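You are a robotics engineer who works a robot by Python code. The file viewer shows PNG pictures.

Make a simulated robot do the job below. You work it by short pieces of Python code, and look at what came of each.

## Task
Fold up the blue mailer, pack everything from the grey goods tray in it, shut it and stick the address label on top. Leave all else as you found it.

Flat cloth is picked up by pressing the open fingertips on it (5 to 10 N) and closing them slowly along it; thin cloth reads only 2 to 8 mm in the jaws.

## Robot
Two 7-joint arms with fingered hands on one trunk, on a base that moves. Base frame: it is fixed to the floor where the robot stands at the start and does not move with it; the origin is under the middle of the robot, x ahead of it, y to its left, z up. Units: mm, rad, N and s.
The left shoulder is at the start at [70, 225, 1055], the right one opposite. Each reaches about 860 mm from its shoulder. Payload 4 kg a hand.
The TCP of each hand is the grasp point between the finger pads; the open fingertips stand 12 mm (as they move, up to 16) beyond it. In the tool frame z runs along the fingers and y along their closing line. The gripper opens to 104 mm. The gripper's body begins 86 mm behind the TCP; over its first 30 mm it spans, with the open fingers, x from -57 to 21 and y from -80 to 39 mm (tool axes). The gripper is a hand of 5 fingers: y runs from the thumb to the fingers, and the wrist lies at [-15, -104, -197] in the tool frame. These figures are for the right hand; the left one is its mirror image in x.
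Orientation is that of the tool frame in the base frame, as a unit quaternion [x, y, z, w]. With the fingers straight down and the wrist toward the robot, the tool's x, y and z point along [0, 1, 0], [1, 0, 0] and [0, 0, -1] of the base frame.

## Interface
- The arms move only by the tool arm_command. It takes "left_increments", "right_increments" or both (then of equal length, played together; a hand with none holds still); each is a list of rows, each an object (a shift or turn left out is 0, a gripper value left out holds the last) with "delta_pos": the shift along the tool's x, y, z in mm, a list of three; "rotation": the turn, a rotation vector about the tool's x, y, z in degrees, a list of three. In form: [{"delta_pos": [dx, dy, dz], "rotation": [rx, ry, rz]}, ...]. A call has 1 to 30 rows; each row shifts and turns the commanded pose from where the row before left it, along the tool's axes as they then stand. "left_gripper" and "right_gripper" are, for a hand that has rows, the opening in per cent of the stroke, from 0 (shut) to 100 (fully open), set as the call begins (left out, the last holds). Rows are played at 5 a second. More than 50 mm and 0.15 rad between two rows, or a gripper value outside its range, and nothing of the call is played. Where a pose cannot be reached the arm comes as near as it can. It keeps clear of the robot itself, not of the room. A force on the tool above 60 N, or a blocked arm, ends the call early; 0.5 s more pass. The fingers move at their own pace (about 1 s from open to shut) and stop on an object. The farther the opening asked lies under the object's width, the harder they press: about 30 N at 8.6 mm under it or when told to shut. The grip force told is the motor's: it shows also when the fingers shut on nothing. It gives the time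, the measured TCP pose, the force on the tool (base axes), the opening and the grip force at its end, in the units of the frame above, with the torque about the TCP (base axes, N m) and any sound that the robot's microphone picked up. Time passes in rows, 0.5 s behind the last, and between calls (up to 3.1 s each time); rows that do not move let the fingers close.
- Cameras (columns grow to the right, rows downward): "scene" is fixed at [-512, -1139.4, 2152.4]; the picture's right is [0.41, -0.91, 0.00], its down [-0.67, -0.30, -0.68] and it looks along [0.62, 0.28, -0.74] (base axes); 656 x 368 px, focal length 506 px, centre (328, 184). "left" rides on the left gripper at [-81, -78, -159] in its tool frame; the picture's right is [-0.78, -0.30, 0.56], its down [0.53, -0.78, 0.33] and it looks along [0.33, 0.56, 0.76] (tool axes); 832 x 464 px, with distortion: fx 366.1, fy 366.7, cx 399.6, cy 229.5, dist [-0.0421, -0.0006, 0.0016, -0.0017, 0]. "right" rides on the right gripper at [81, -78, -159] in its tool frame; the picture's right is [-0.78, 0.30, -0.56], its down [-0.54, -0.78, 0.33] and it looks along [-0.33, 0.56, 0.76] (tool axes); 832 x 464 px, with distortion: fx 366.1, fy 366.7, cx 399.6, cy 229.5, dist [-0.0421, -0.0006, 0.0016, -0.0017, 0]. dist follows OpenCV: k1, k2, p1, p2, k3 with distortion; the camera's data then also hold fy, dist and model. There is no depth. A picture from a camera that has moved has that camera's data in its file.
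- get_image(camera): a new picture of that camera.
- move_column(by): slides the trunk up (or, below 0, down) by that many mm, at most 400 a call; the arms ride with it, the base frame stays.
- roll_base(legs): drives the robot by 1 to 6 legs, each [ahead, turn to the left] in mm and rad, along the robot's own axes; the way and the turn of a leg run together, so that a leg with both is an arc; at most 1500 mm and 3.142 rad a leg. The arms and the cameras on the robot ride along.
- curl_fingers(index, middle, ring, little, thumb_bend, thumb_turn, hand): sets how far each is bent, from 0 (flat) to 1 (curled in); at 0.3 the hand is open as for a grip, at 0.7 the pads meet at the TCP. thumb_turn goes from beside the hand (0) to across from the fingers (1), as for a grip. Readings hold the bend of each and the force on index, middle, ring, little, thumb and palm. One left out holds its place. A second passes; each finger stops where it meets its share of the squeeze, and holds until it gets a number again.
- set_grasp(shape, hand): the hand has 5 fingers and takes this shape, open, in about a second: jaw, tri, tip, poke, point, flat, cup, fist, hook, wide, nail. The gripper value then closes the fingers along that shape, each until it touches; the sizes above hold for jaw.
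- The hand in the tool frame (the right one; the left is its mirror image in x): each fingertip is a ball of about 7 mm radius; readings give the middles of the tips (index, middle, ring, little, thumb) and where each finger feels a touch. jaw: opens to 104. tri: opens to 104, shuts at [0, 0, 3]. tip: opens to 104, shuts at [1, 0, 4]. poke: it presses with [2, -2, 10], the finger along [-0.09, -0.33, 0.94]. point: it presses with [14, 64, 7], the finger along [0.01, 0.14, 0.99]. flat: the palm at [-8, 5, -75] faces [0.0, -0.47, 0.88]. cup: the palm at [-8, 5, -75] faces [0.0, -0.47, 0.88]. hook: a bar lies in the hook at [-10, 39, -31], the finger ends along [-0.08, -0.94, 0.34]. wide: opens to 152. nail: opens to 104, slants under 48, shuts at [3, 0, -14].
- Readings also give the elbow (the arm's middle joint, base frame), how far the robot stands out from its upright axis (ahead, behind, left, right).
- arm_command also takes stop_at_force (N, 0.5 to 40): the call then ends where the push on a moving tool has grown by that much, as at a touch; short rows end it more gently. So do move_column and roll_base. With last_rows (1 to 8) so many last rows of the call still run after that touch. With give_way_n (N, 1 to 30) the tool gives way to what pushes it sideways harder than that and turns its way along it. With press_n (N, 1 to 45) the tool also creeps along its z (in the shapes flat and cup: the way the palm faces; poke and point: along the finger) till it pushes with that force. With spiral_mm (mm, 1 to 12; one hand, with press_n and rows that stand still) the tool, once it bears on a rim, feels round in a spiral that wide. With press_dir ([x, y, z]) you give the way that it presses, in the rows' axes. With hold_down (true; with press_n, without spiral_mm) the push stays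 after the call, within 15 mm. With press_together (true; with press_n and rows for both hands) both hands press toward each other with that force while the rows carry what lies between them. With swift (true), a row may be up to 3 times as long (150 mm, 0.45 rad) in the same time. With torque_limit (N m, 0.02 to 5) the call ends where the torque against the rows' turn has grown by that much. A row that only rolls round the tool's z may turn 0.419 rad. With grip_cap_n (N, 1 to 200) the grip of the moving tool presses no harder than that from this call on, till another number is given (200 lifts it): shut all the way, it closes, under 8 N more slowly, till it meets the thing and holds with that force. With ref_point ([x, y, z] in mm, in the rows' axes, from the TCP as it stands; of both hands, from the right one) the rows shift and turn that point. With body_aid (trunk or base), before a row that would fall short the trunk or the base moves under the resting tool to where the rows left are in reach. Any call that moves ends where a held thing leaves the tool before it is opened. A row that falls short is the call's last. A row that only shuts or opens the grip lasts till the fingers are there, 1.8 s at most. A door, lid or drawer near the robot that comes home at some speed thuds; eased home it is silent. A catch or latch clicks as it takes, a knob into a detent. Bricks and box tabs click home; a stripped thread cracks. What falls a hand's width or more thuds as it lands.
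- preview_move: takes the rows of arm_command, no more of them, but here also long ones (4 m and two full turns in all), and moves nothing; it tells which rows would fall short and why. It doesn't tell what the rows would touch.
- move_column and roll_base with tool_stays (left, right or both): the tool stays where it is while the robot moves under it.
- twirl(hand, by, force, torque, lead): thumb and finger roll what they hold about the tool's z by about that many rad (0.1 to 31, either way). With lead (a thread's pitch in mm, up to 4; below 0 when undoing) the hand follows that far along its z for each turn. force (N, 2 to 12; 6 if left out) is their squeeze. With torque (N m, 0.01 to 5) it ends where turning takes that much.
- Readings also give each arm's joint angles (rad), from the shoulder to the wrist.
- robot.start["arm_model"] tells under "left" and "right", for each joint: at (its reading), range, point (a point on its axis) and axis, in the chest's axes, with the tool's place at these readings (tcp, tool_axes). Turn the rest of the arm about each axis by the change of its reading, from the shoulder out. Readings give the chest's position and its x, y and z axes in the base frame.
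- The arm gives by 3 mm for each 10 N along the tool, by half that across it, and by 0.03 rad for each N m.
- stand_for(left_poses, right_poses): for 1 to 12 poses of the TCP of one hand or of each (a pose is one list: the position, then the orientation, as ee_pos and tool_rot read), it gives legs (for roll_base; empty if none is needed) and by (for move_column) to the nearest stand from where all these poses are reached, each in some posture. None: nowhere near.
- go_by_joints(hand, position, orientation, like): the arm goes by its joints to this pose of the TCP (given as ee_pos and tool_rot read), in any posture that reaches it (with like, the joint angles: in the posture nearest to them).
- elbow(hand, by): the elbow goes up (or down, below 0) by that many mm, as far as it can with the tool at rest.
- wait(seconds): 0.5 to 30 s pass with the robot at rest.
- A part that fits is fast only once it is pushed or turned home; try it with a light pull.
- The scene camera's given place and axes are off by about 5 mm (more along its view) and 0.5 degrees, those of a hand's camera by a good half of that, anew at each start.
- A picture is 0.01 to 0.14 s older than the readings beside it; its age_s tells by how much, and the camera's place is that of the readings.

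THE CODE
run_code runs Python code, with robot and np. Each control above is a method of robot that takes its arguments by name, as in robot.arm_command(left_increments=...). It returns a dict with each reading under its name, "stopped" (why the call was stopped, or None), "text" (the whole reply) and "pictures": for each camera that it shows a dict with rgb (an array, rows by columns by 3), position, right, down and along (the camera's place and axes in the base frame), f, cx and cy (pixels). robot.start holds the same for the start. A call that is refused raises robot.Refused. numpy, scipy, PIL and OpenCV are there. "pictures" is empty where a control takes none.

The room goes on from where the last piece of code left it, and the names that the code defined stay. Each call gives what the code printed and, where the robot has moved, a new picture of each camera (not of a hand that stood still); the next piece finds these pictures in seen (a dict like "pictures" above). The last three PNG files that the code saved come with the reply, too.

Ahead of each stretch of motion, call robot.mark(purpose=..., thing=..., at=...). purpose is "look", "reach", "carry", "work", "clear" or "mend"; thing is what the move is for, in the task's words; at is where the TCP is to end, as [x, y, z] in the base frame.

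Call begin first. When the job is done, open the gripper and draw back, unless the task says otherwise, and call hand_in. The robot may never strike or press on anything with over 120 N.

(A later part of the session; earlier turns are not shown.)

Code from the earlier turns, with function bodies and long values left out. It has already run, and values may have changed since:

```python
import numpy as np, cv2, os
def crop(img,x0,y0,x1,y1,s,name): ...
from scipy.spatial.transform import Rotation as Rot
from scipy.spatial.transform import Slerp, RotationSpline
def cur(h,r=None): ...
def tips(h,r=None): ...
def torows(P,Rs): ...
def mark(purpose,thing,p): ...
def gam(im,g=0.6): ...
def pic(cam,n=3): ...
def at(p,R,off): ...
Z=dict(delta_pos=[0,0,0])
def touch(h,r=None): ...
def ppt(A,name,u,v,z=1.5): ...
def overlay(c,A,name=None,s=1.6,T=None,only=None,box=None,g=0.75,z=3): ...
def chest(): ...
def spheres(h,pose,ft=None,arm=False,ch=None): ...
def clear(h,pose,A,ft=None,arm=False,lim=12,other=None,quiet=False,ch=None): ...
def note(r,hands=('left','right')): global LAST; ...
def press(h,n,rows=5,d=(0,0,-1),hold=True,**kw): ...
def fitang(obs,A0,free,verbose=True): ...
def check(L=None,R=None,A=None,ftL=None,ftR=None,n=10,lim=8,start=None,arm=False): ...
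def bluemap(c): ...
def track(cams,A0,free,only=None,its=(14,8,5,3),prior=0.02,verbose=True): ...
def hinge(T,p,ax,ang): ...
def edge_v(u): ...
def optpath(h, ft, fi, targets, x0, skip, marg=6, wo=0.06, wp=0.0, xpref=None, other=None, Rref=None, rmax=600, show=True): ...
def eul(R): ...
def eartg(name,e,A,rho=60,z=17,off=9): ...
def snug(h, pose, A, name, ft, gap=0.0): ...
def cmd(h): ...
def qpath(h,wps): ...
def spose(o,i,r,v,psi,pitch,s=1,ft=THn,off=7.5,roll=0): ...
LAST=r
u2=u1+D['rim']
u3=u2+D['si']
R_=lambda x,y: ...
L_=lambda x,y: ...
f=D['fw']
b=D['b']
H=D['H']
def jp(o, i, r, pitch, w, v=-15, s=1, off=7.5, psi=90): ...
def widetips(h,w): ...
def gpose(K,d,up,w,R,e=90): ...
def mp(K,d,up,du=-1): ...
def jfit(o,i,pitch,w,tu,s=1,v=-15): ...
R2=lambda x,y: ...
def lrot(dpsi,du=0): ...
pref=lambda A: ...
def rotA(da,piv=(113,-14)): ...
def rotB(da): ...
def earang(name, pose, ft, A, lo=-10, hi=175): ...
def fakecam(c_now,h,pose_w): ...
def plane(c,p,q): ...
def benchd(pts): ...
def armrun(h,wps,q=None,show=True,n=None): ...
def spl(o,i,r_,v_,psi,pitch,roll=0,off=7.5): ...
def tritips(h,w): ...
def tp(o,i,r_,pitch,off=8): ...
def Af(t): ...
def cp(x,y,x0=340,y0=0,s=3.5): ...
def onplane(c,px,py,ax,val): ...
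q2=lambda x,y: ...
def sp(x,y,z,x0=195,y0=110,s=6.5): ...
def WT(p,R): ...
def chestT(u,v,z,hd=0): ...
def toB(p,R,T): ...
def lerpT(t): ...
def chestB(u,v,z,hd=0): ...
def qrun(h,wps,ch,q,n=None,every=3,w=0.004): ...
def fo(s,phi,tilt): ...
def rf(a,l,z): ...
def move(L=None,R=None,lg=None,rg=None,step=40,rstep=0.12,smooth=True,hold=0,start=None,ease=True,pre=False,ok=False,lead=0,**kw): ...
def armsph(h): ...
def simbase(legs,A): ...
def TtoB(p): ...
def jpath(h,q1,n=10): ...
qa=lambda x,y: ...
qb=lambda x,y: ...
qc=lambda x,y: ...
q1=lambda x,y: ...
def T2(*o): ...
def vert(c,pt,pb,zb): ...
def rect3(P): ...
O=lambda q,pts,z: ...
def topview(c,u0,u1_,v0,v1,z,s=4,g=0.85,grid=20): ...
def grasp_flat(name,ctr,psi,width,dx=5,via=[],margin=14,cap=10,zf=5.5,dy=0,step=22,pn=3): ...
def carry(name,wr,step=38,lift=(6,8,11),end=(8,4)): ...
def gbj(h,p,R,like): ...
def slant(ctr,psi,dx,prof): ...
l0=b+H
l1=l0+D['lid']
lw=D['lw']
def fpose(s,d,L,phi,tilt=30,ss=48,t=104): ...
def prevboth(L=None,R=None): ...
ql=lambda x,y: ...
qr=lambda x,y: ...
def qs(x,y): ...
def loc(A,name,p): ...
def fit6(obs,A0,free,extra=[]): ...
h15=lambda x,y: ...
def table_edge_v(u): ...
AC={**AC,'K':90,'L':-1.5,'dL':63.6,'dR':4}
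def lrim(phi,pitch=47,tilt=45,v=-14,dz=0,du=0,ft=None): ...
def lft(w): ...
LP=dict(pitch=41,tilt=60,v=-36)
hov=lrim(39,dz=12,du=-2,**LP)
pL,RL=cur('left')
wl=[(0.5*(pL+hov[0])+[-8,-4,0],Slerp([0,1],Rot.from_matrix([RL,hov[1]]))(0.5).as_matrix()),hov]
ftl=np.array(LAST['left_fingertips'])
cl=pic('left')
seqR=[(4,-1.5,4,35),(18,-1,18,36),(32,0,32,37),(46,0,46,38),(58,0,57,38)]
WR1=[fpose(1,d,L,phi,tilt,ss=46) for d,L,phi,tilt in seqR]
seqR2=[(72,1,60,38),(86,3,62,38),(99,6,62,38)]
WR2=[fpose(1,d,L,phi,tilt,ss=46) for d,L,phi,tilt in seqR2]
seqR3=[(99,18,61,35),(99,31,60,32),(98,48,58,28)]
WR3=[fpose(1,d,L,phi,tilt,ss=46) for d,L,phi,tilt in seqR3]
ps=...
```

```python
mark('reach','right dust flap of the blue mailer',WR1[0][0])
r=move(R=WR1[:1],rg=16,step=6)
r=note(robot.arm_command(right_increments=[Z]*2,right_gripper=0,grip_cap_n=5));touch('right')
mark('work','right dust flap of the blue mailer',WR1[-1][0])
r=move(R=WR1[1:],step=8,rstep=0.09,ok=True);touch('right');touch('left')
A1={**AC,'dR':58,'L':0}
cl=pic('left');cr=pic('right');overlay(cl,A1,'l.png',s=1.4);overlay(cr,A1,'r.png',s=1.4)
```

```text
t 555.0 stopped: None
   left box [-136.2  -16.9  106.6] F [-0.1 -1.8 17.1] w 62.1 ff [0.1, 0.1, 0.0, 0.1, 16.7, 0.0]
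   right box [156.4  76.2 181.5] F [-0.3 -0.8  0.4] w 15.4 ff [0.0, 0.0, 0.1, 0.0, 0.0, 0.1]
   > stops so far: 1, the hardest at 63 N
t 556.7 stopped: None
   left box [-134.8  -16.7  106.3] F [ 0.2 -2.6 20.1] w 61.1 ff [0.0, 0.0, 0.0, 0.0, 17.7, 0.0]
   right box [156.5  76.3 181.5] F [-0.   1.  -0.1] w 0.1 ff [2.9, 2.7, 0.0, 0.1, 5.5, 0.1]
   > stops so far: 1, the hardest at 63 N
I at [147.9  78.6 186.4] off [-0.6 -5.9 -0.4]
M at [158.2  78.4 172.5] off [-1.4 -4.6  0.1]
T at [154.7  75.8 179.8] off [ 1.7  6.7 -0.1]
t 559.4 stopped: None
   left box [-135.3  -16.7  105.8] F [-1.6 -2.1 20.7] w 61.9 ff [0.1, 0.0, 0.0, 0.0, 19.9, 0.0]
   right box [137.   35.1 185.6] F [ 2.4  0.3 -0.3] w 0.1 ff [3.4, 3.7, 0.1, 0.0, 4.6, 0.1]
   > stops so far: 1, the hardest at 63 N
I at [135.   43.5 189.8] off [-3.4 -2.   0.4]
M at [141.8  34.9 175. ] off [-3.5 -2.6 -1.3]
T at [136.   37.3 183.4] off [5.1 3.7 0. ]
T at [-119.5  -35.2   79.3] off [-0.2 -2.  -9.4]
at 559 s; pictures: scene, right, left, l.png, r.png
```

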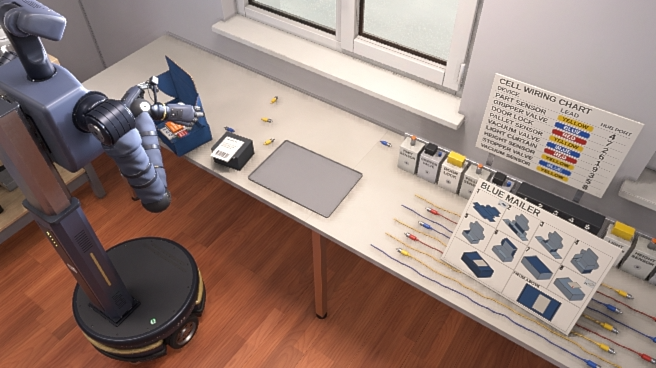

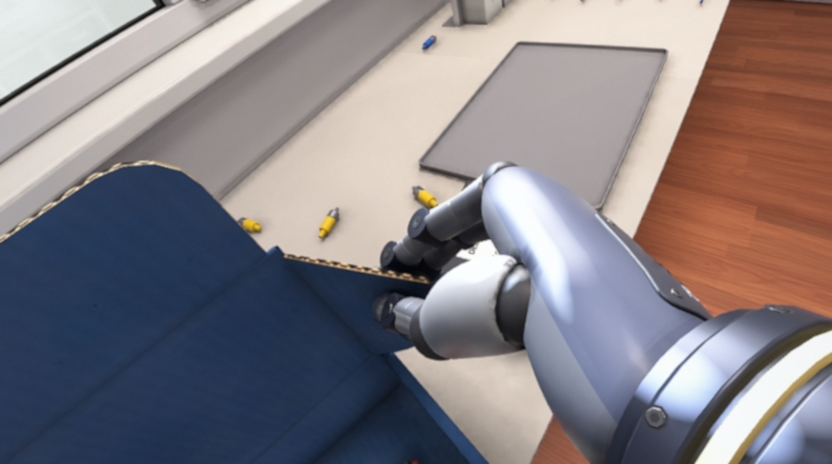

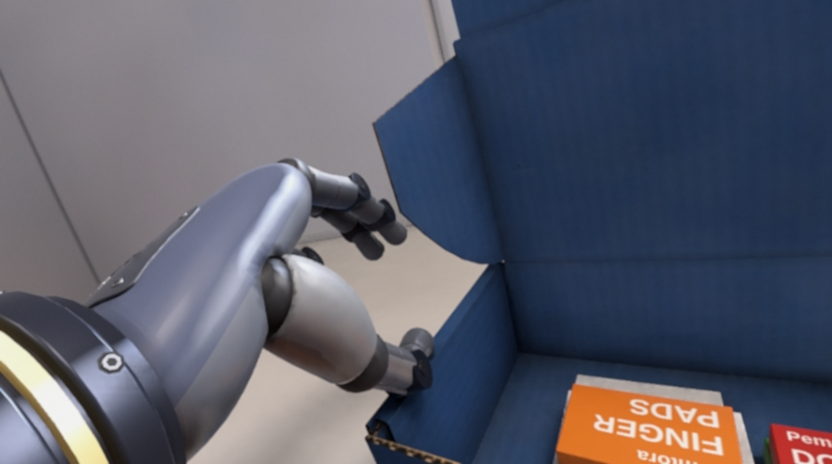

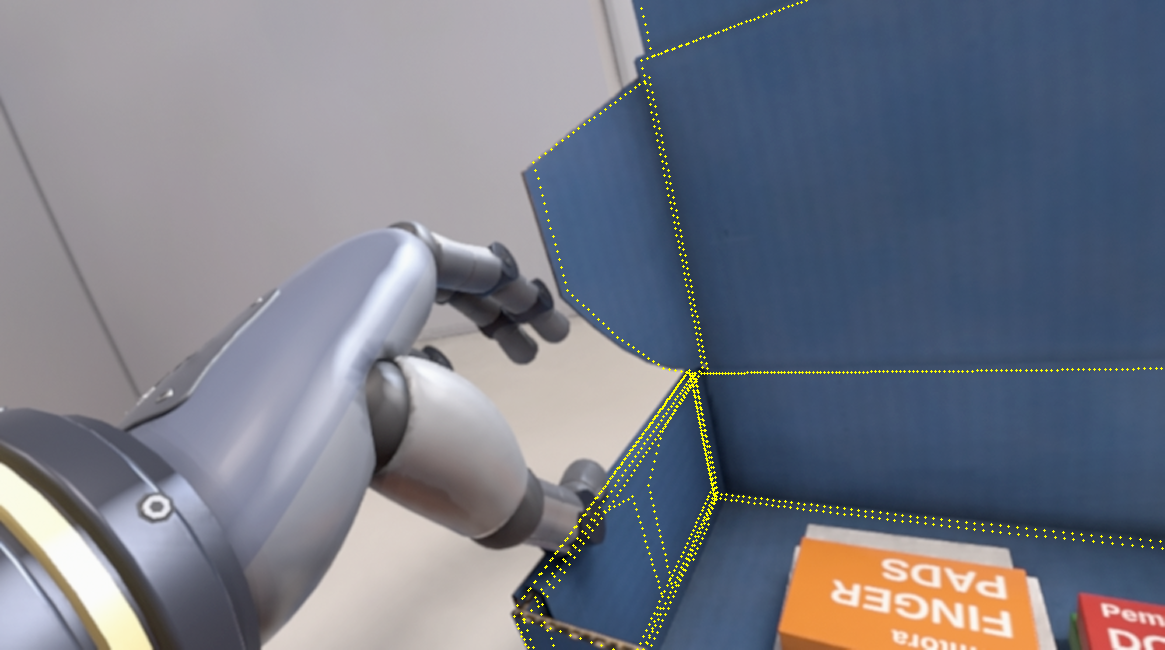

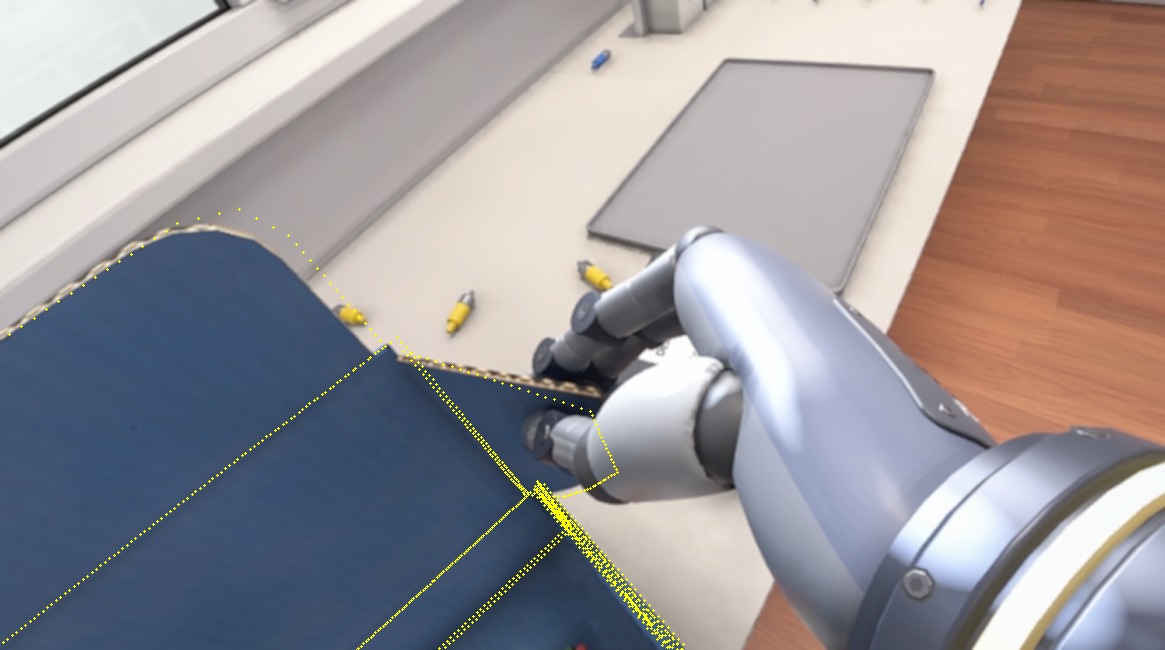

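```python
crop(gam(cr['rgb'],0.6),230,210,510,464,4,'r.png');crop(gam(cl['rgb'],0.6),330,230,560,464,4.4,'l.png');print(tips('left').round(1),LAST['left_bend'])
```

```text
[[-147.1    9.7  130.3]
 [-162.1    3.5  123.1]
 [-153.1  -71.8  127.6]
 [-161.8  -80.4  127.4]
 [-119.2  -33.2   88.7]] [0.48, 0.48, 0.95, 0.96, 0.39, 1.0]
at 559 s; pictures: r.png, l.png
```

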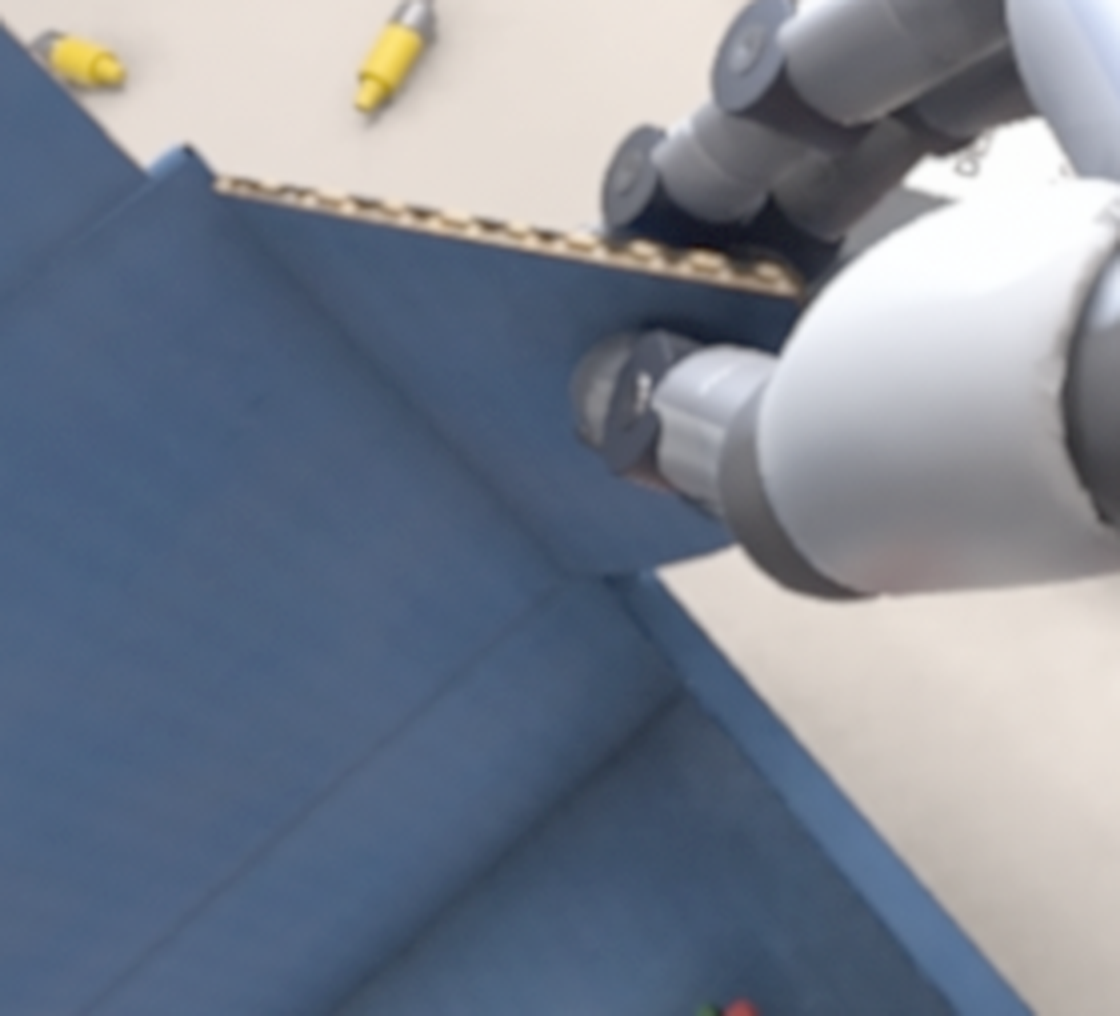

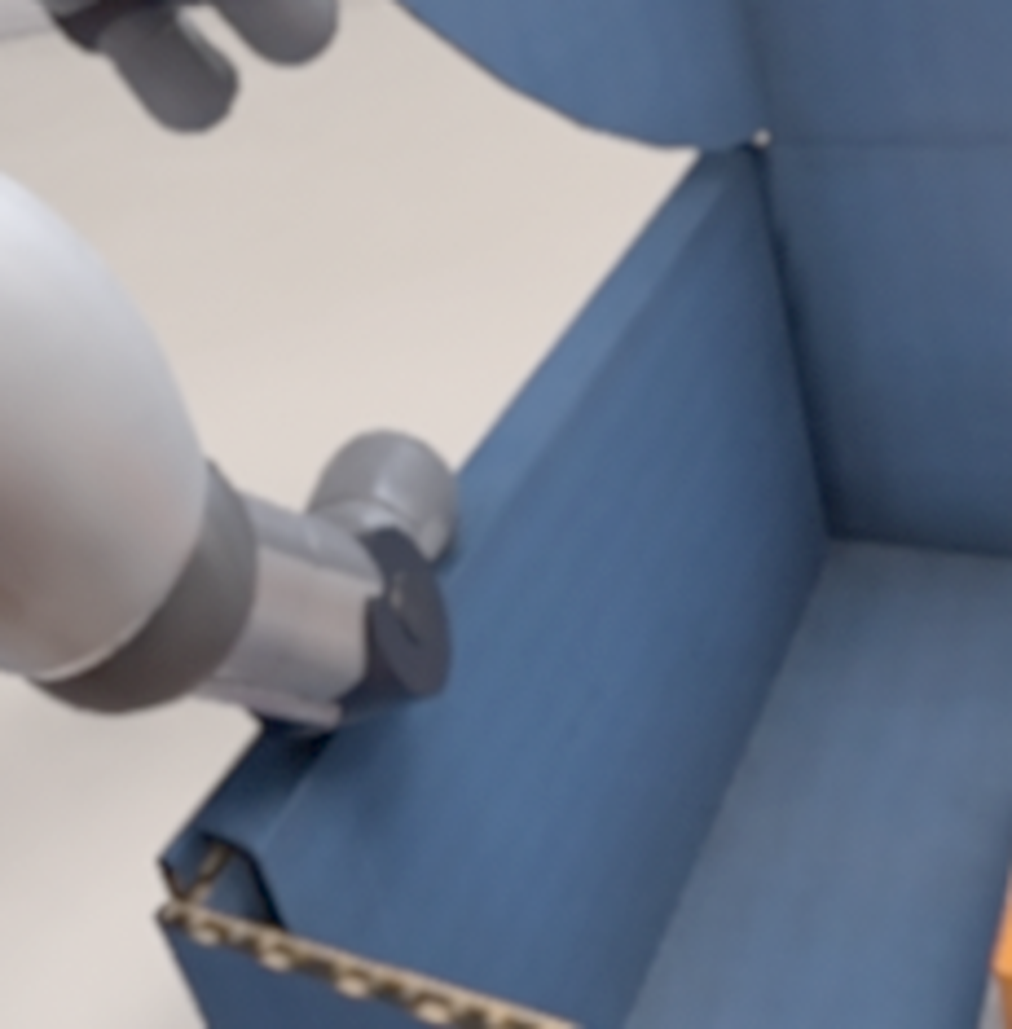

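```python
qr=lambda x,y:cp(x,y,230,210,4)
obs=[(cr,('L',lw,l1,0),qr(186,145)),(cr,('dR',lw,l1-7.5,3),qr(212,190)),(cr,('dR',lw+66.5,l1-30.5,3),qr(803,298)),(cr,('iR',u2,73,0),qr(612,590)),(cr,('iR',u3,70,0),qr(685,688)),(cr,('L',lw,l0,3),qr(568,582))]
A1=fitang(obs,{**AC,'dR':55,'L':0,'du':0,'dv':0},['du','dv','L','dR'])
for i,nm in((0,'I'),(1,'M'),(4,'T')):
    x=loc(A1,'dR',tips('right')[i]);print(nm,'s',abs(x[0])-lw,'t',x[1]-l0,'n',x[2])
print(LAST['right_fingertips'],cur('right')[0],eul(cur('right')[1]))
```

```text
{'du': -3.2, 'dv': 0.1, 'L': 1.6, 'dR': 48.8} res [ 2.8 -0.5  3.5  1.2 -4.4 -0.6 -6.2 -2.1  2.   4.3  2.5  0.4]
I s 42.2 t 112.79999999999998 n -4.9
M s 53.000000000000014 t 99.9 n -4.4
T s 46.2 t 107.00000000000003 n 8.7
[[8.0, 6.9, 3.9], [-8.8, 8.2, 3.8], [-25.8, -3.9, -64.2], [-36.9, -6.0, -69.5], [-0.4, -5.9, 3.1]] [137.04525961  35.0627431  185.6       ] [-57.  -0.  52.]
at 559 s; pictures: none, as the robot has not moved
```

```python
ACr={**AC,'du':-3.2}
def rft(w):
    t=tritips('right',w);t[0]=[8,6.7+w/2,3.9];t[1]=[-8.8,7.3+w/2,3.8];t[4]=[-0.4,-7-w/2,3.1];t[2]=[-25.8,-3.9,-62];t[3]=[-36.9,-6,-67];return t
def fpose2(d,L,phi,tilt,w=11,ss=42,t=112):
    return at(ppt({**ACr,'dR':d,'L':L},'dR',lw+ss,l0+t,-5.5),fo(1,phi,tilt),rft(w)[0])
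seqR2=[(56,1.6,58,38),(70,2.5,61,38),(86,4.5,63,38),(101,7,64,38)]
WR2=[fpose2(*x) for x in seqR2]
for x,ps in zip(seqR2,WR2):
    print(x,end=' ');clear('right',ps,{**ACr,'dR':x[0],'L':x[1]},rft(11),lim=8)
if move(R=WR2,step=6,pre=True):
    mark('work','right dust flap of the blue mailer',WR2[-1][0])
    r=move(R=WR2,rg=11,step=6,ok=True,grip_cap_n=200);touch('right');touch('left')
    A1={**ACr,'dR':101,'L':7}
    cl=pic('left');cr=pic('right');overlay(cl,{**A1,'du':0},'l.png',s=1.4);overlay(cr,A1,'r.png',s=1.4);print(tips('right').round(1))
```

```text
(56, 1.6, 58, 38) right [129.  29. 185.] Itip/dR:-2 Mtip/dR:-1 I/dR:4 M/dR:6
(70, 2.5, 61, 38) right [120.  21. 184.] Itip/dR:-1 Mtip/dR:1 I/dR:5 Ttip/dR:8
(86, 4.5, 63, 38) right [108.  14. 182.] Itip/dR:-2 Mtip/dR:3 Ttip/dR:4 I/dR:6 T/dR:7
(101, 7, 64, 38) right [ 97.   8. 180.] Itip/dR:-2 Ttip/dR:0 T/dR:1 Mtip/dR:6 I/dR:6
9 rows: ['every row is in reach']
t 561.8 stopped: None
   left box [-137.4  -15.4  102.4] F [-4.3 -2.2 19.7] w 50.5 ff [0.2, 0.0, 0.0, 0.0, 20.0, 0.0]
   right box [ 97.3   7.5 178.1] F [3.6 2.1 0.9] w 12.2 ff [3.7, 0.0, 0.0, 0.1, 0.6, 0.1]
   > stops so far: 1, the hardest at 63 N
I at [101.   25.5 182.2] off [-4.2  4.3 -0.5]
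T at [ 90.   -6.3 182.3] off [ 6.4 -9.9  6.2]
T at [-121.   -25.7   80.1] off [ 2.  -0.7 -6.7]
[[105.2  21.2 182.7]
 [109.8  10.8 168.9]
 [116.1 -48.9 191.8]
 [120.3 -59.7 187.6]
 [ 83.7   3.5 176.1]]
at 562 s; pictures: scene, right, left, l.png, r.png
```

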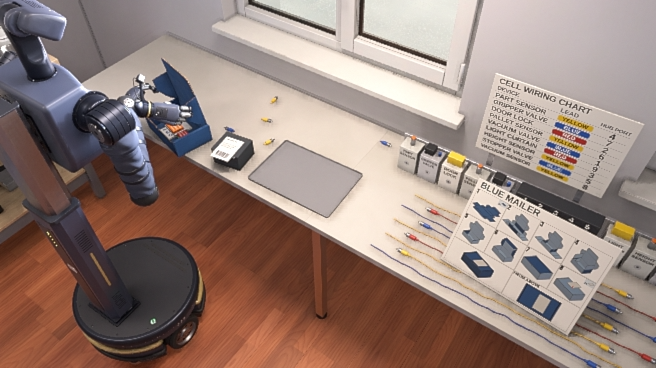

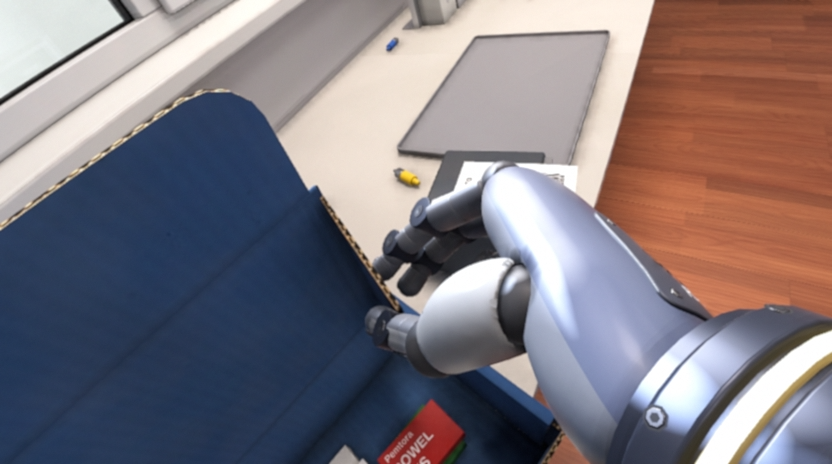

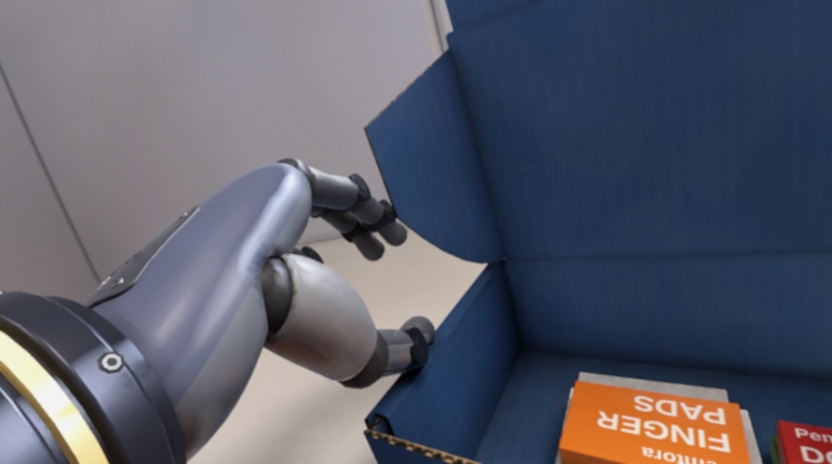

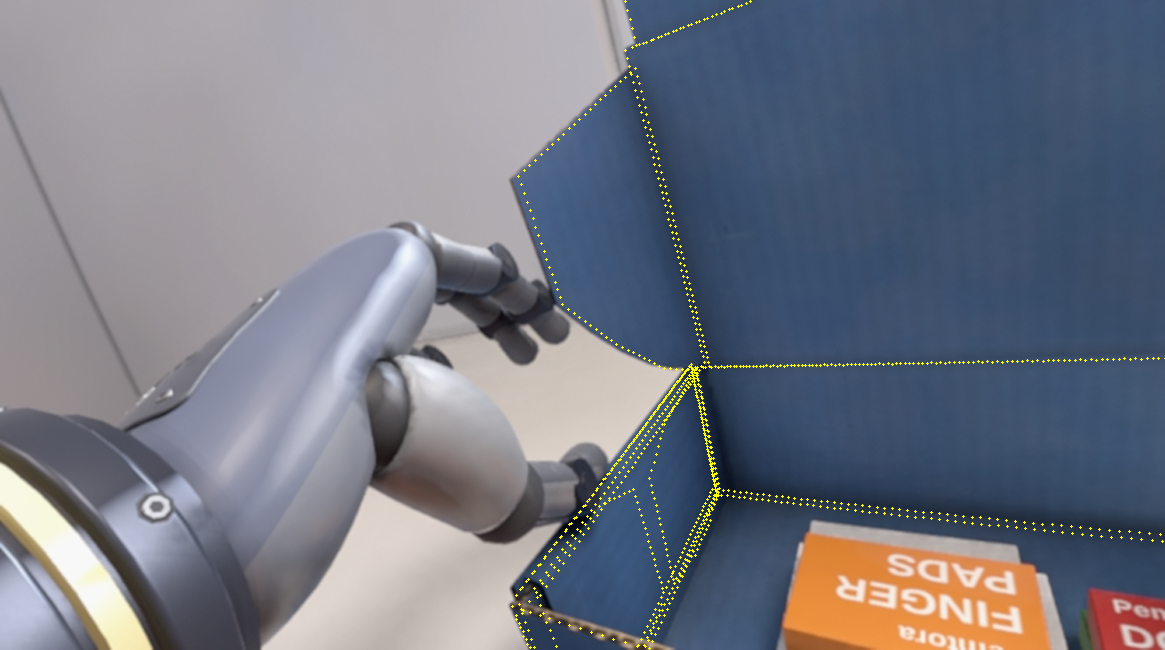

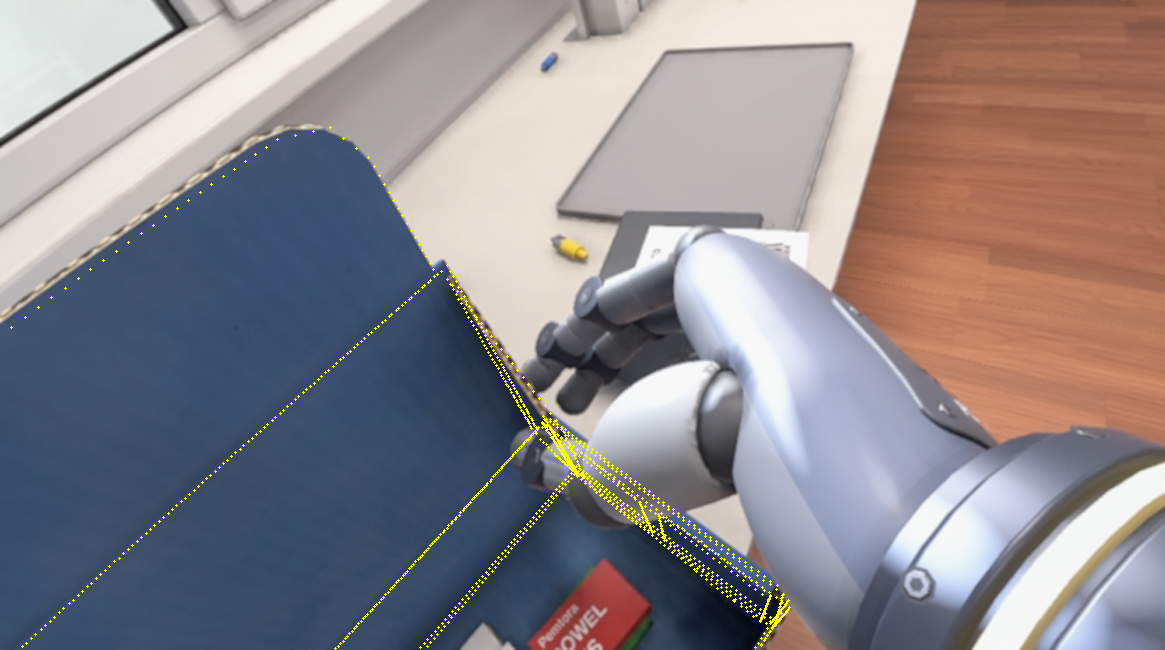

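```python
pL,RL=cur('left');T_=tips('left');th=T_[4];print(T_.round(1),eul(RL))
def yawpitch(yaw,pit):
    y=RL[:,1].copy();y[2]=0;y/=np.linalg.norm(y);ax=np.cross(y,[0,0,1])
    return Rot.from_euler('z',yaw,degrees=True)*Rot.from_rotvec(ax*np.radians(pit))
for yaw in (-34,-38,-42):
    Q=yawpitch(yaw,6);print(yaw,(Q.apply(T_[[0,1]]-th)+th+[3.5,0,0]).round(1))
print(LAST['left_fingertips'],LAST['left_bend'])
```

```text
[[-148.9   11.   126.8]
 [-164.2    4.7  119.9]
 [-155.3  -69.   123.2]
 [-163.9  -79.2  123.7]
 [-123.   -25.    86.8]] [ 21.  45. -23.]
-34 [[-120.2   15.   131.1]
 [-136.5   19.   124.9]]
-38 [[-117.4   14.9  131.1]
 [-133.4   20.1  124.9]]
-42 [[-114.6   14.7  131.1]
 [-130.2   20.9  124.9]]
[[-8.3, 36.5, 4.4], [9.6, 36.3, 4.1], [25.2, -7.0, -54.3], [35.8, -7.9, -62.3], [-3.2, -22.9, 2.7]] [0.48, 0.48, 0.95, 0.96, 0.56, 1.0]
at 562 s; pictures: none, as the robot has not moved
```

```python
def rel_rows(h,pivot,Q,shift_,n):
    p,R=cur(h);P=[p];Rs=[R];rv=Q.as_rotvec()
    for i in range(1,n+1):
        t=i/n;q=Rot.from_rotvec(rv*t);P.append(pivot+q.apply(p-pivot)+np.array(shift_)*t);Rs.append(q.as_matrix()@R)
    return torows(np.array(P),np.array(Rs)),(P[-1],Rs[-1])
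rows,pe=rel_rows('left',th,yawpitch(-46,5),[3.5,2,0],11)
t=robot.preview_move(left_increments=rows)['text'];print(t.split('\n')[0])
Rm=Slerp([0,1],Rot.from_matrix([RL,pe[1]]))(0.5).as_matrix()
if 'every row is in reach' in t:
    mark('work','left dust flap of the blue mailer',pe[0])
    r=note(robot.arm_command(left_increments=rows+[Z]*2,press_n=16,press_dir=[float(v) for v in Rm.T@np.array([0,0,-1.])],hold_down=True));touch('left');touch('right');print(tips('left').round(1),eul(cur('left')[1]),LAST['left_joint angles'])
    A1={**AC,'dR':101,'L':7,'dL':95}
    cl=pic('left');cr=pic('right');overlay(cl,A1,'l.png',s=1.4);crop(gam(cl['rgb'],0.6),300,100,600,464,3,'r.png')
```

```text
every row is in reach
t 564.6 stopped: None
   left box [-124.4   -6.3  104.8] F [-2.1  1.7 16.1] w 62.1 ff [1.2, 0.0, 0.0, 0.0, 15.6, 0.0]
   right box [ 97.3   8.3 178.6] F [ 3.1 -0.   0.3] w 11.1 ff [3.1, 0.1, 0.0, 0.0, 0.5, 0.0]
   > left hand out of reach, approached as far as the arm can: row 11 (row 11: joint 7 at its end (1 is at the shoulder); short by 1.0 mm and 0.052 rad)
   > stops so far: 1, the hardest at 63 N
I at [-108.    24.5  129.5] off [ 7.2  5.6 -1.8]
T at [-120.4  -28.3   78.8] off [ 1.9 -1.1 -6.2]
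I at [101.9  25.3 183.2] off [-5.2  2.1  0.9]
T at [ 92.4  -3.1 182.1] off [ 6.6 -8.5  4.8]
[[-115.2   19.   131.2]
 [-130.7   25.1  124.8]
 [-173.9  -35.4  123.1]
 [-187.1  -37.1  123.4]
 [-122.4  -27.2   84.9]] [-23.  50. -21.] [0.67, 1.096, -1.536, 1.895, -1.674, -0.588, 3.007]
at 565 s; pictures: scene, left, l.png, r.png
```

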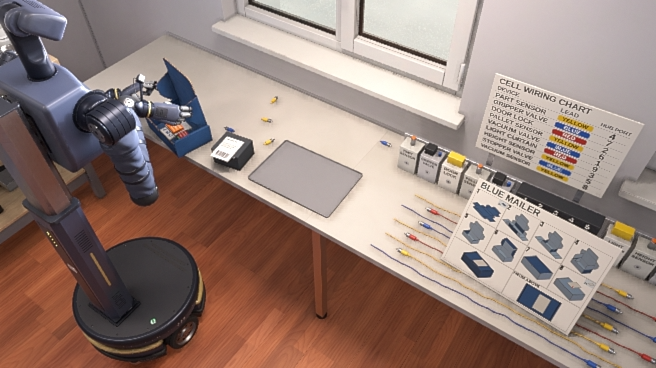

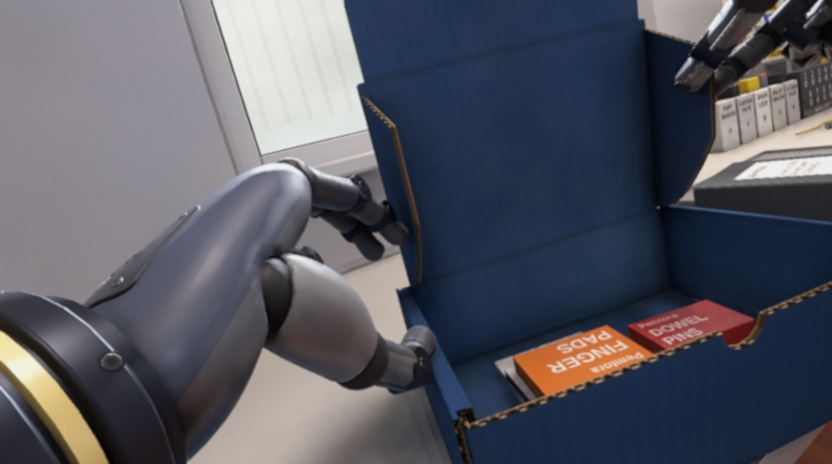

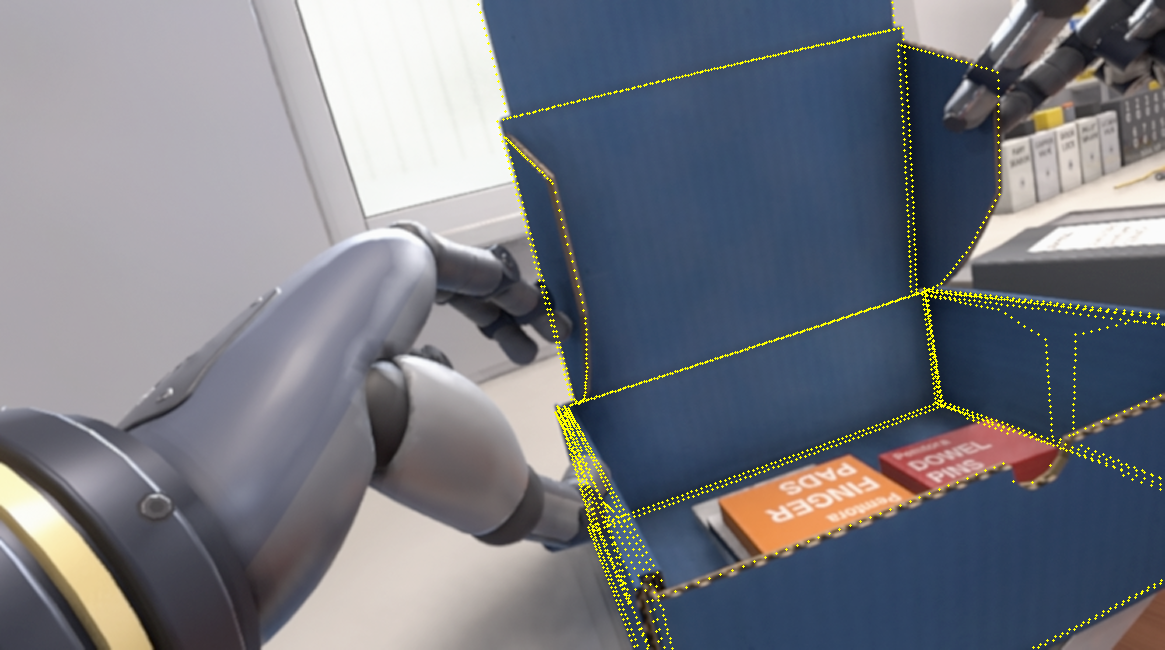

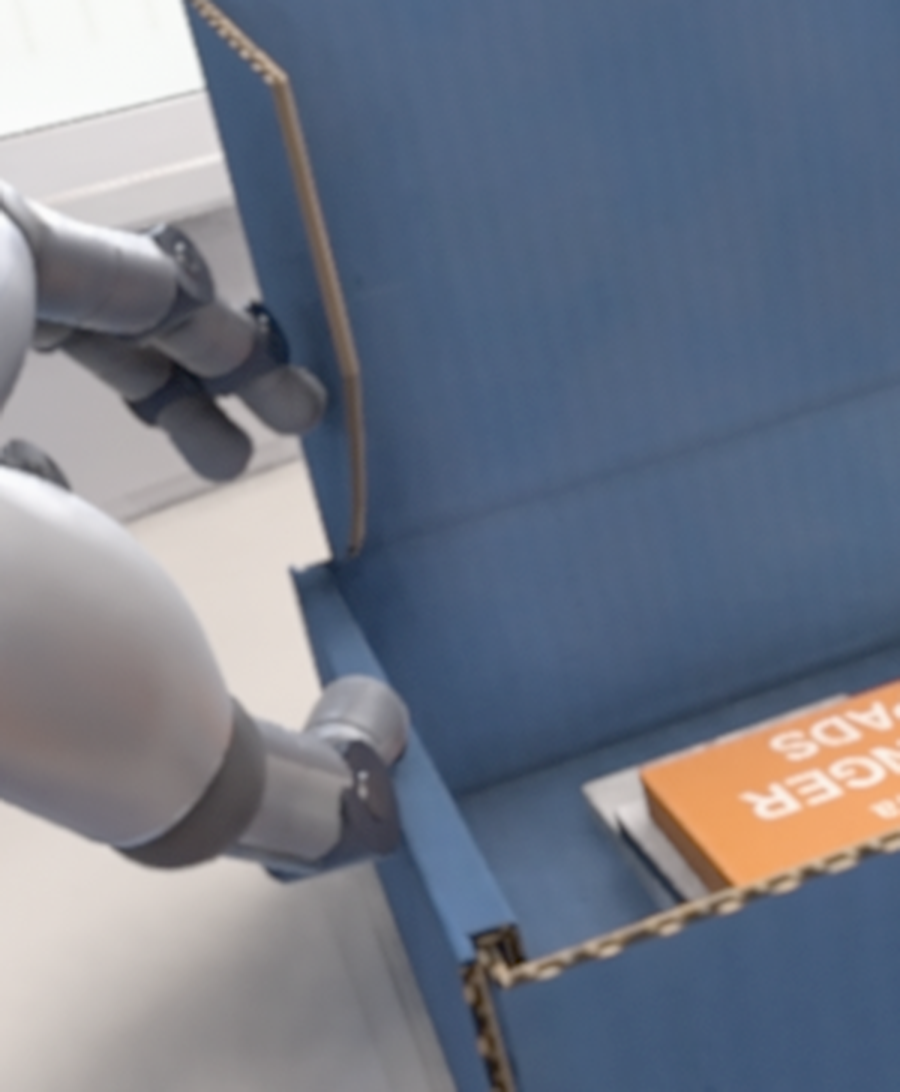

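```python
seqR3=[(101,19,63,35),(100,32,62,32)]
WR3=[fpose2(*x) for x in seqR3]
for x,ps in zip(seqR3+[(99,48,60,28)],WR3+[fpose2(99,48,60,28)]):
    print(x,end=' ');clear('right',ps,{**ACr,'dR':x[0],'L':x[1]},rft(11),lim=10,other=spheres('left',cur('left')))
st={'right':WR2[-1]}
if move(R=WR3,step=6,pre=True,start=st):
    mark('work','lid of the blue mailer',WR3[-1][0])
    r=move(R=WR3,step=6,ok=True,start=st);touch('right');touch('left')
    A1={**AC,'dR':100,'L':32,'dL':97}
    cl=pic('left');cr=pic('right');overlay(cl,A1,'l.png',s=1.4,only=['L','T','dL','dR']);crop(gam(cl['rgb'],0.6),300,80,800,440,2.4,'r.png')
```

```text
(101, 19, 63, 35) right [ 97. -13. 165.] Itip/dR:-1 Ttip/dR:-0 T/dR:1 Mtip/dR:6 I/dR:6
(100, 32, 62, 32) right [ 98. -32. 145.] Itip/dR:-1 Ttip/dR:0 T/dR:2 Mtip/dR:6 I/dR:6
(99, 48, 60, 28) right [ 99. -48. 116.] Itip/dR:-1 Ttip/dR:0 T/dR:4 Mtip/dR:5 I/dR:6
9 rows: ['every row is in reach']
t 567.1 stopped: None
   left box [-123.1   -7.7  105.4] F [-1.3  1.5 15.4] w 62.1 ff [0.7, 0.1, 0.1, 0.1, 15.0, 0.1]
   right box [ 97.2 -30.3 142.1] F [ 0.2 -0.8 -0.1] w 11.2 ff [0.0, 0.1, 0.0, 0.0, 0.1, 0.1]
   > stops so far: 1, the hardest at 63 N
no touch
I at [-106.4   22.6  130.3] off [ 7.6  5.  -1.6]
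T at [-118.6  -29.    79.7] off [ 2.4 -0.4 -5.9]
at 567 s; pictures: scene, right, l.png, r.png
```

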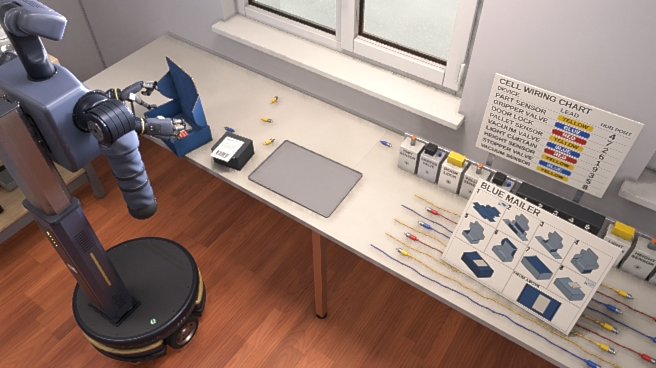

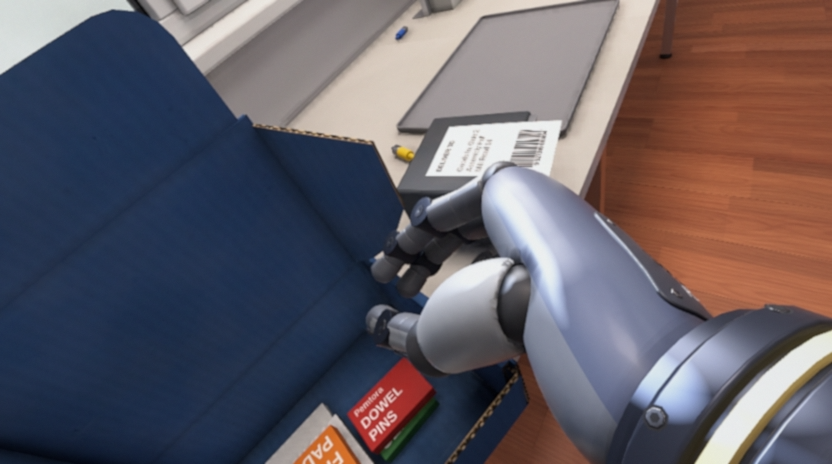

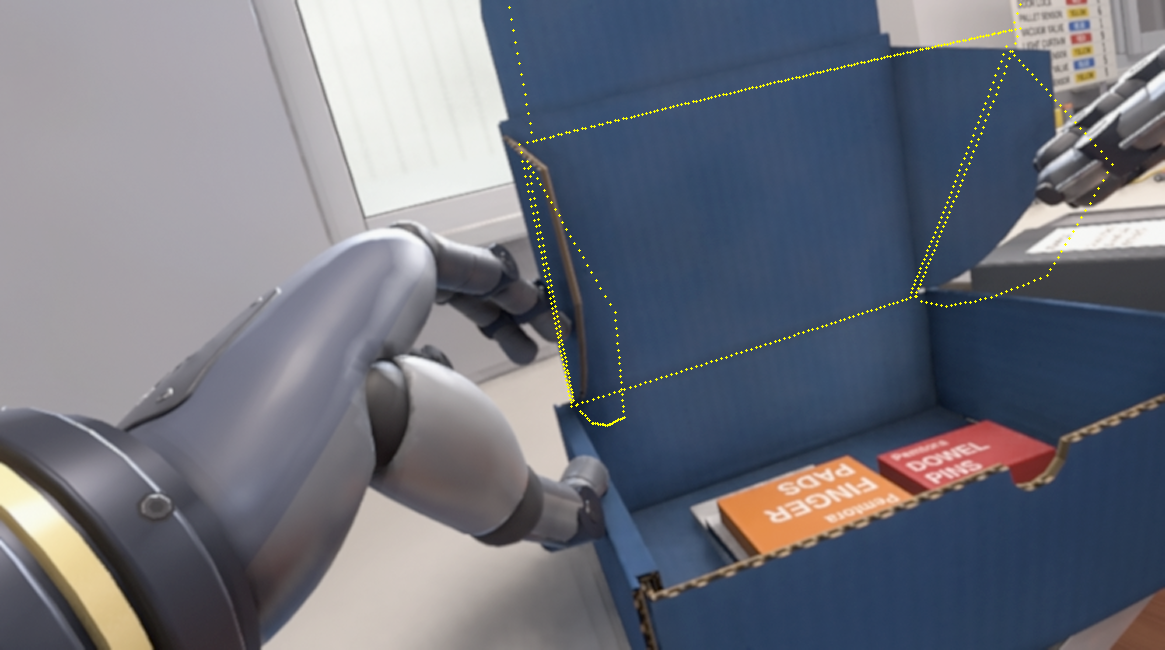

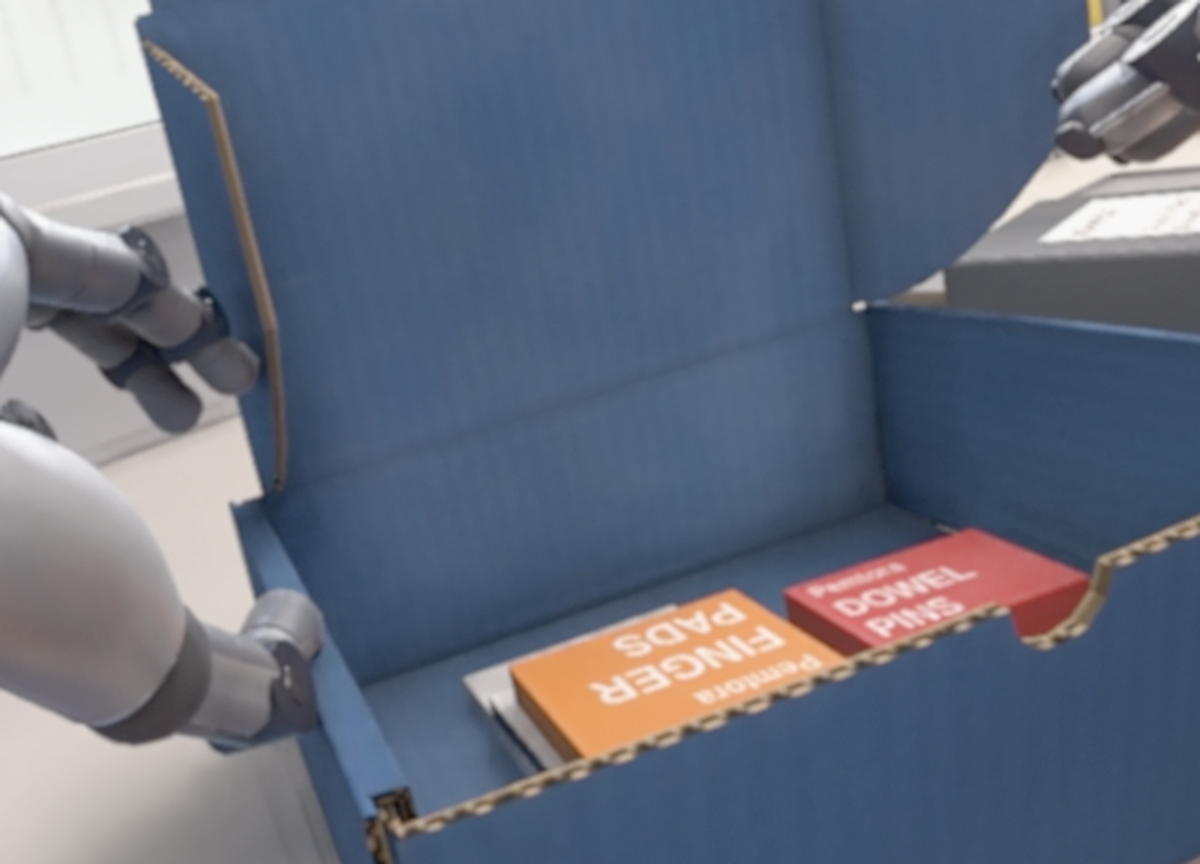

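```python
obs=[(cl,('L',lw,l1,3),(888/1.4,34/1.4)),(cl,('dR',lw+66.5,l1-30.5,3),(1051/1.4,52/1.4)),(cr,('L',lw,l1,0),(245,115)),(cr,('dR',lw,l1-7.5,3),(252,125)),(cr,('dR',lw+66.5,l1-30.5,1.5),(374,142)),(cr,('oR',119.3,-76.8,0),(529,401)),(cr,('F',f,-b-H,0),(519,367))]
A1=fitang(obs,{**AC,'dR':52,'L':1,'du':0,'dv':0,'dL':93},['du','dv','L','dR'])
WC=45;ftc=rft(WC)
def cpose(d,L,phi=-18,tilt=35,ss=42,t=105,du=-2):
    A={**AC,'du':du,'dR':d,'L':L}
    R=Rot.from_euler('x',L,degrees=True).as_matrix()@fo(1,phi,tilt)
    return at(ppt(A,'dR',lw+ss,l0+t,-8),R,ftc[4])
for d,L in [(99,3),(99,18),(98,31),(97,50)]:
    ps=cpose(d,L);A={**AC,'du':-2,'dR':d,'L':L};print(d,L,eul(ps[1]),[loc(A,'L',x)[[0,2]] for x in (ps[0]+ftc@ps[1].T)[:2]],end=' ');clear('right',ps,A,ftc,lim=10)
c0=cpose(99,3);pR,RR=cur('right')
wr=[(pR+[40,-4,14],fo(1,48,33)),([178,10,178],fo(1,18,35)),(c0[0]+[66,14,6],c0[1]),(c0[0]+[42,11,2],c0[1])]
check(R=wr,A={**AC,'du':-2,'dR':A1['dR'],'L':1},ftR=ftc,n=20,lim=8)
prevboth(R=wr+[c0,cpose(99,18),cpose(98,31),cpose(97,50)])
_=qrun('right',[cur('right')]+wr+[c0,cpose(99,18),cpose(98,31),cpose(97,50)],chest(),LAST['right_joint angles'],every=4,w=0.002)
```

```text
{'du': -1.1, 'dv': 0.8, 'L': 4.0, 'dR': 55.8} res [-0.8 -0.7 -4.5  1.5  1.8  0.   2.3  3.2  1.4  0.1  0.6 -3.6  1.7  2.8]
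99 3 [22.  5. 54.] [array([ 88.5, -10. ]), array([ 97.5, -13.6])] right [103.  57. 184.] Ttip/dR:1 Itip/L:3 Mtip/L:7 T/dR:8 I/L:9
99 18 [38. 25. 46.] [array([ 88.5, -10. ]), array([ 97.5, -13.6])] right [103.  30. 175.] Ttip/dR:0 Itip/L:3 Mtip/L:7 T/dR:8 I/L:9
98 31 [46. 38. 38.] [array([ 89.2, -10.1]), array([ 98.3, -13.6])] right [104.   9. 162.] Ttip/dR:1 Itip/L:3 Mtip/L:7 T/dR:8 I/L:9 Mtip/dR:10
97 50 [54. 52. 23.] [array([ 90. , -10.1]), array([ 99. , -13.7])] right [104. -15. 136.] Ttip/dR:1 Itip/L:3 Mtip/L:7 T/dR:8 Mtip/dR:9 I/L:9
8 ['right hand would fall short: row 2 (row 2: joint 4 at its end (1 is at the shoulder); short by 33.0 mm and 0.279 rad; another posture of the arm reaches the last pose; with body_aid the robot looks for a place from which the rows are in reach)']
  [ 97. -30. 142.] [-0.26 -0.   -0.87  2.15 -1.26 -1.49  2.28] 0 0 elb [ 341. -381.  128.] wr [  88. -234.  234.]
  [140. -34. 158.] [-0.4   0.2  -0.7   2.43 -0.97 -1.23  2.06] 0 0 elb [ 420. -403.  145.] wr [ 185. -232.  253.]
  [168. -14. 170.] [-0.63 -0.4  -0.05  2.51  0.08 -0.77  0.72] 3 2 elb [ 255. -498.  193.] wr [ 261. -194.  258.]
  [178.  14. 179.] [-0.37  0.39 -0.07  2.48  0.27 -0.94  1.28] 0 0 elb [ 481. -364.  158.] wr [ 314. -133.  280.]
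  [176.  47. 186.] [-0.16  0.83 -0.17  2.3   0.67 -0.71  1.28] 0 0 elb [ 575. -262.  225.] wr [346. -61. 285.]
  [171.  70. 190.] [ 0.14  1.04 -0.42  2.09  1.27 -0.53  0.82] 0 0 elb [ 598. -194.  281.] wr [362.   9. 288.]
  [103.  55. 183.] [ 0.35  0.92 -0.68  2.09  0.99 -0.55  1.05] 0 0 elb [ 563. -158.  260.] wr [297.   2. 281.]
  [103.  28. 174.] [ 0.11  0.88 -0.58  2.2   0.6  -0.43  1.04] 0 0 elb [ 566. -204.  235.] wr [297. -50. 254.]
  [104.   4. 158.] [-0.09  0.82 -0.55  2.21  0.14 -0.24  1.1 ] 0 0 elb [ 565. -251.  216.] wr [298. -92. 214.]
  [104. -15. 136.] [-0.28  0.67 -0.46  2.14  0.43  0.02  0.4 ] 0 0 elb [ 544. -311.  192.] wr [ 299. -122.  165.]
at 567 s; pictures: scene
```

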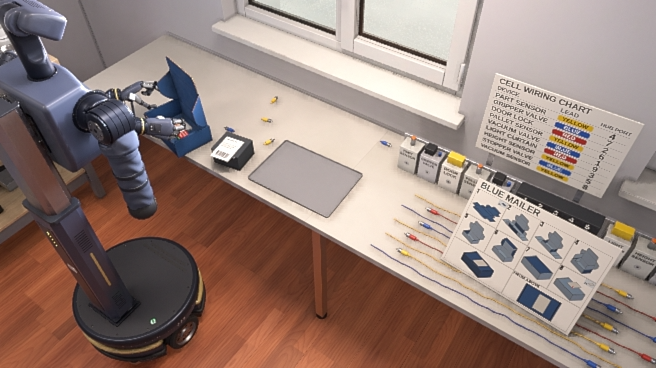

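```python
WC=42;ftc=rft(WC);c0=cpose(99,4)
wr=[([140,-22,138],fo(1,46,28)),([176,22,146],fo(1,14,25)),(c0[0]+[68,12,-8],fo(1,-14,31)),(c0[0]+[44,11,0],c0[1])]
A1={**AC,'du':-2,'dR':55.8,'L':4}
check(R=wr,A=A1,ftR=ftc,n=20,lim=8)
prevboth(R=wr+[c0,cpose(99,18),cpose(98,31),cpose(97,50)])
ok=move(R=wr,step=20,rstep=0.13,pre=True)
```

```text
8 ['every row is in reach']
12 rows: ['every row is in reach']
at 567 s; pictures: scene
```

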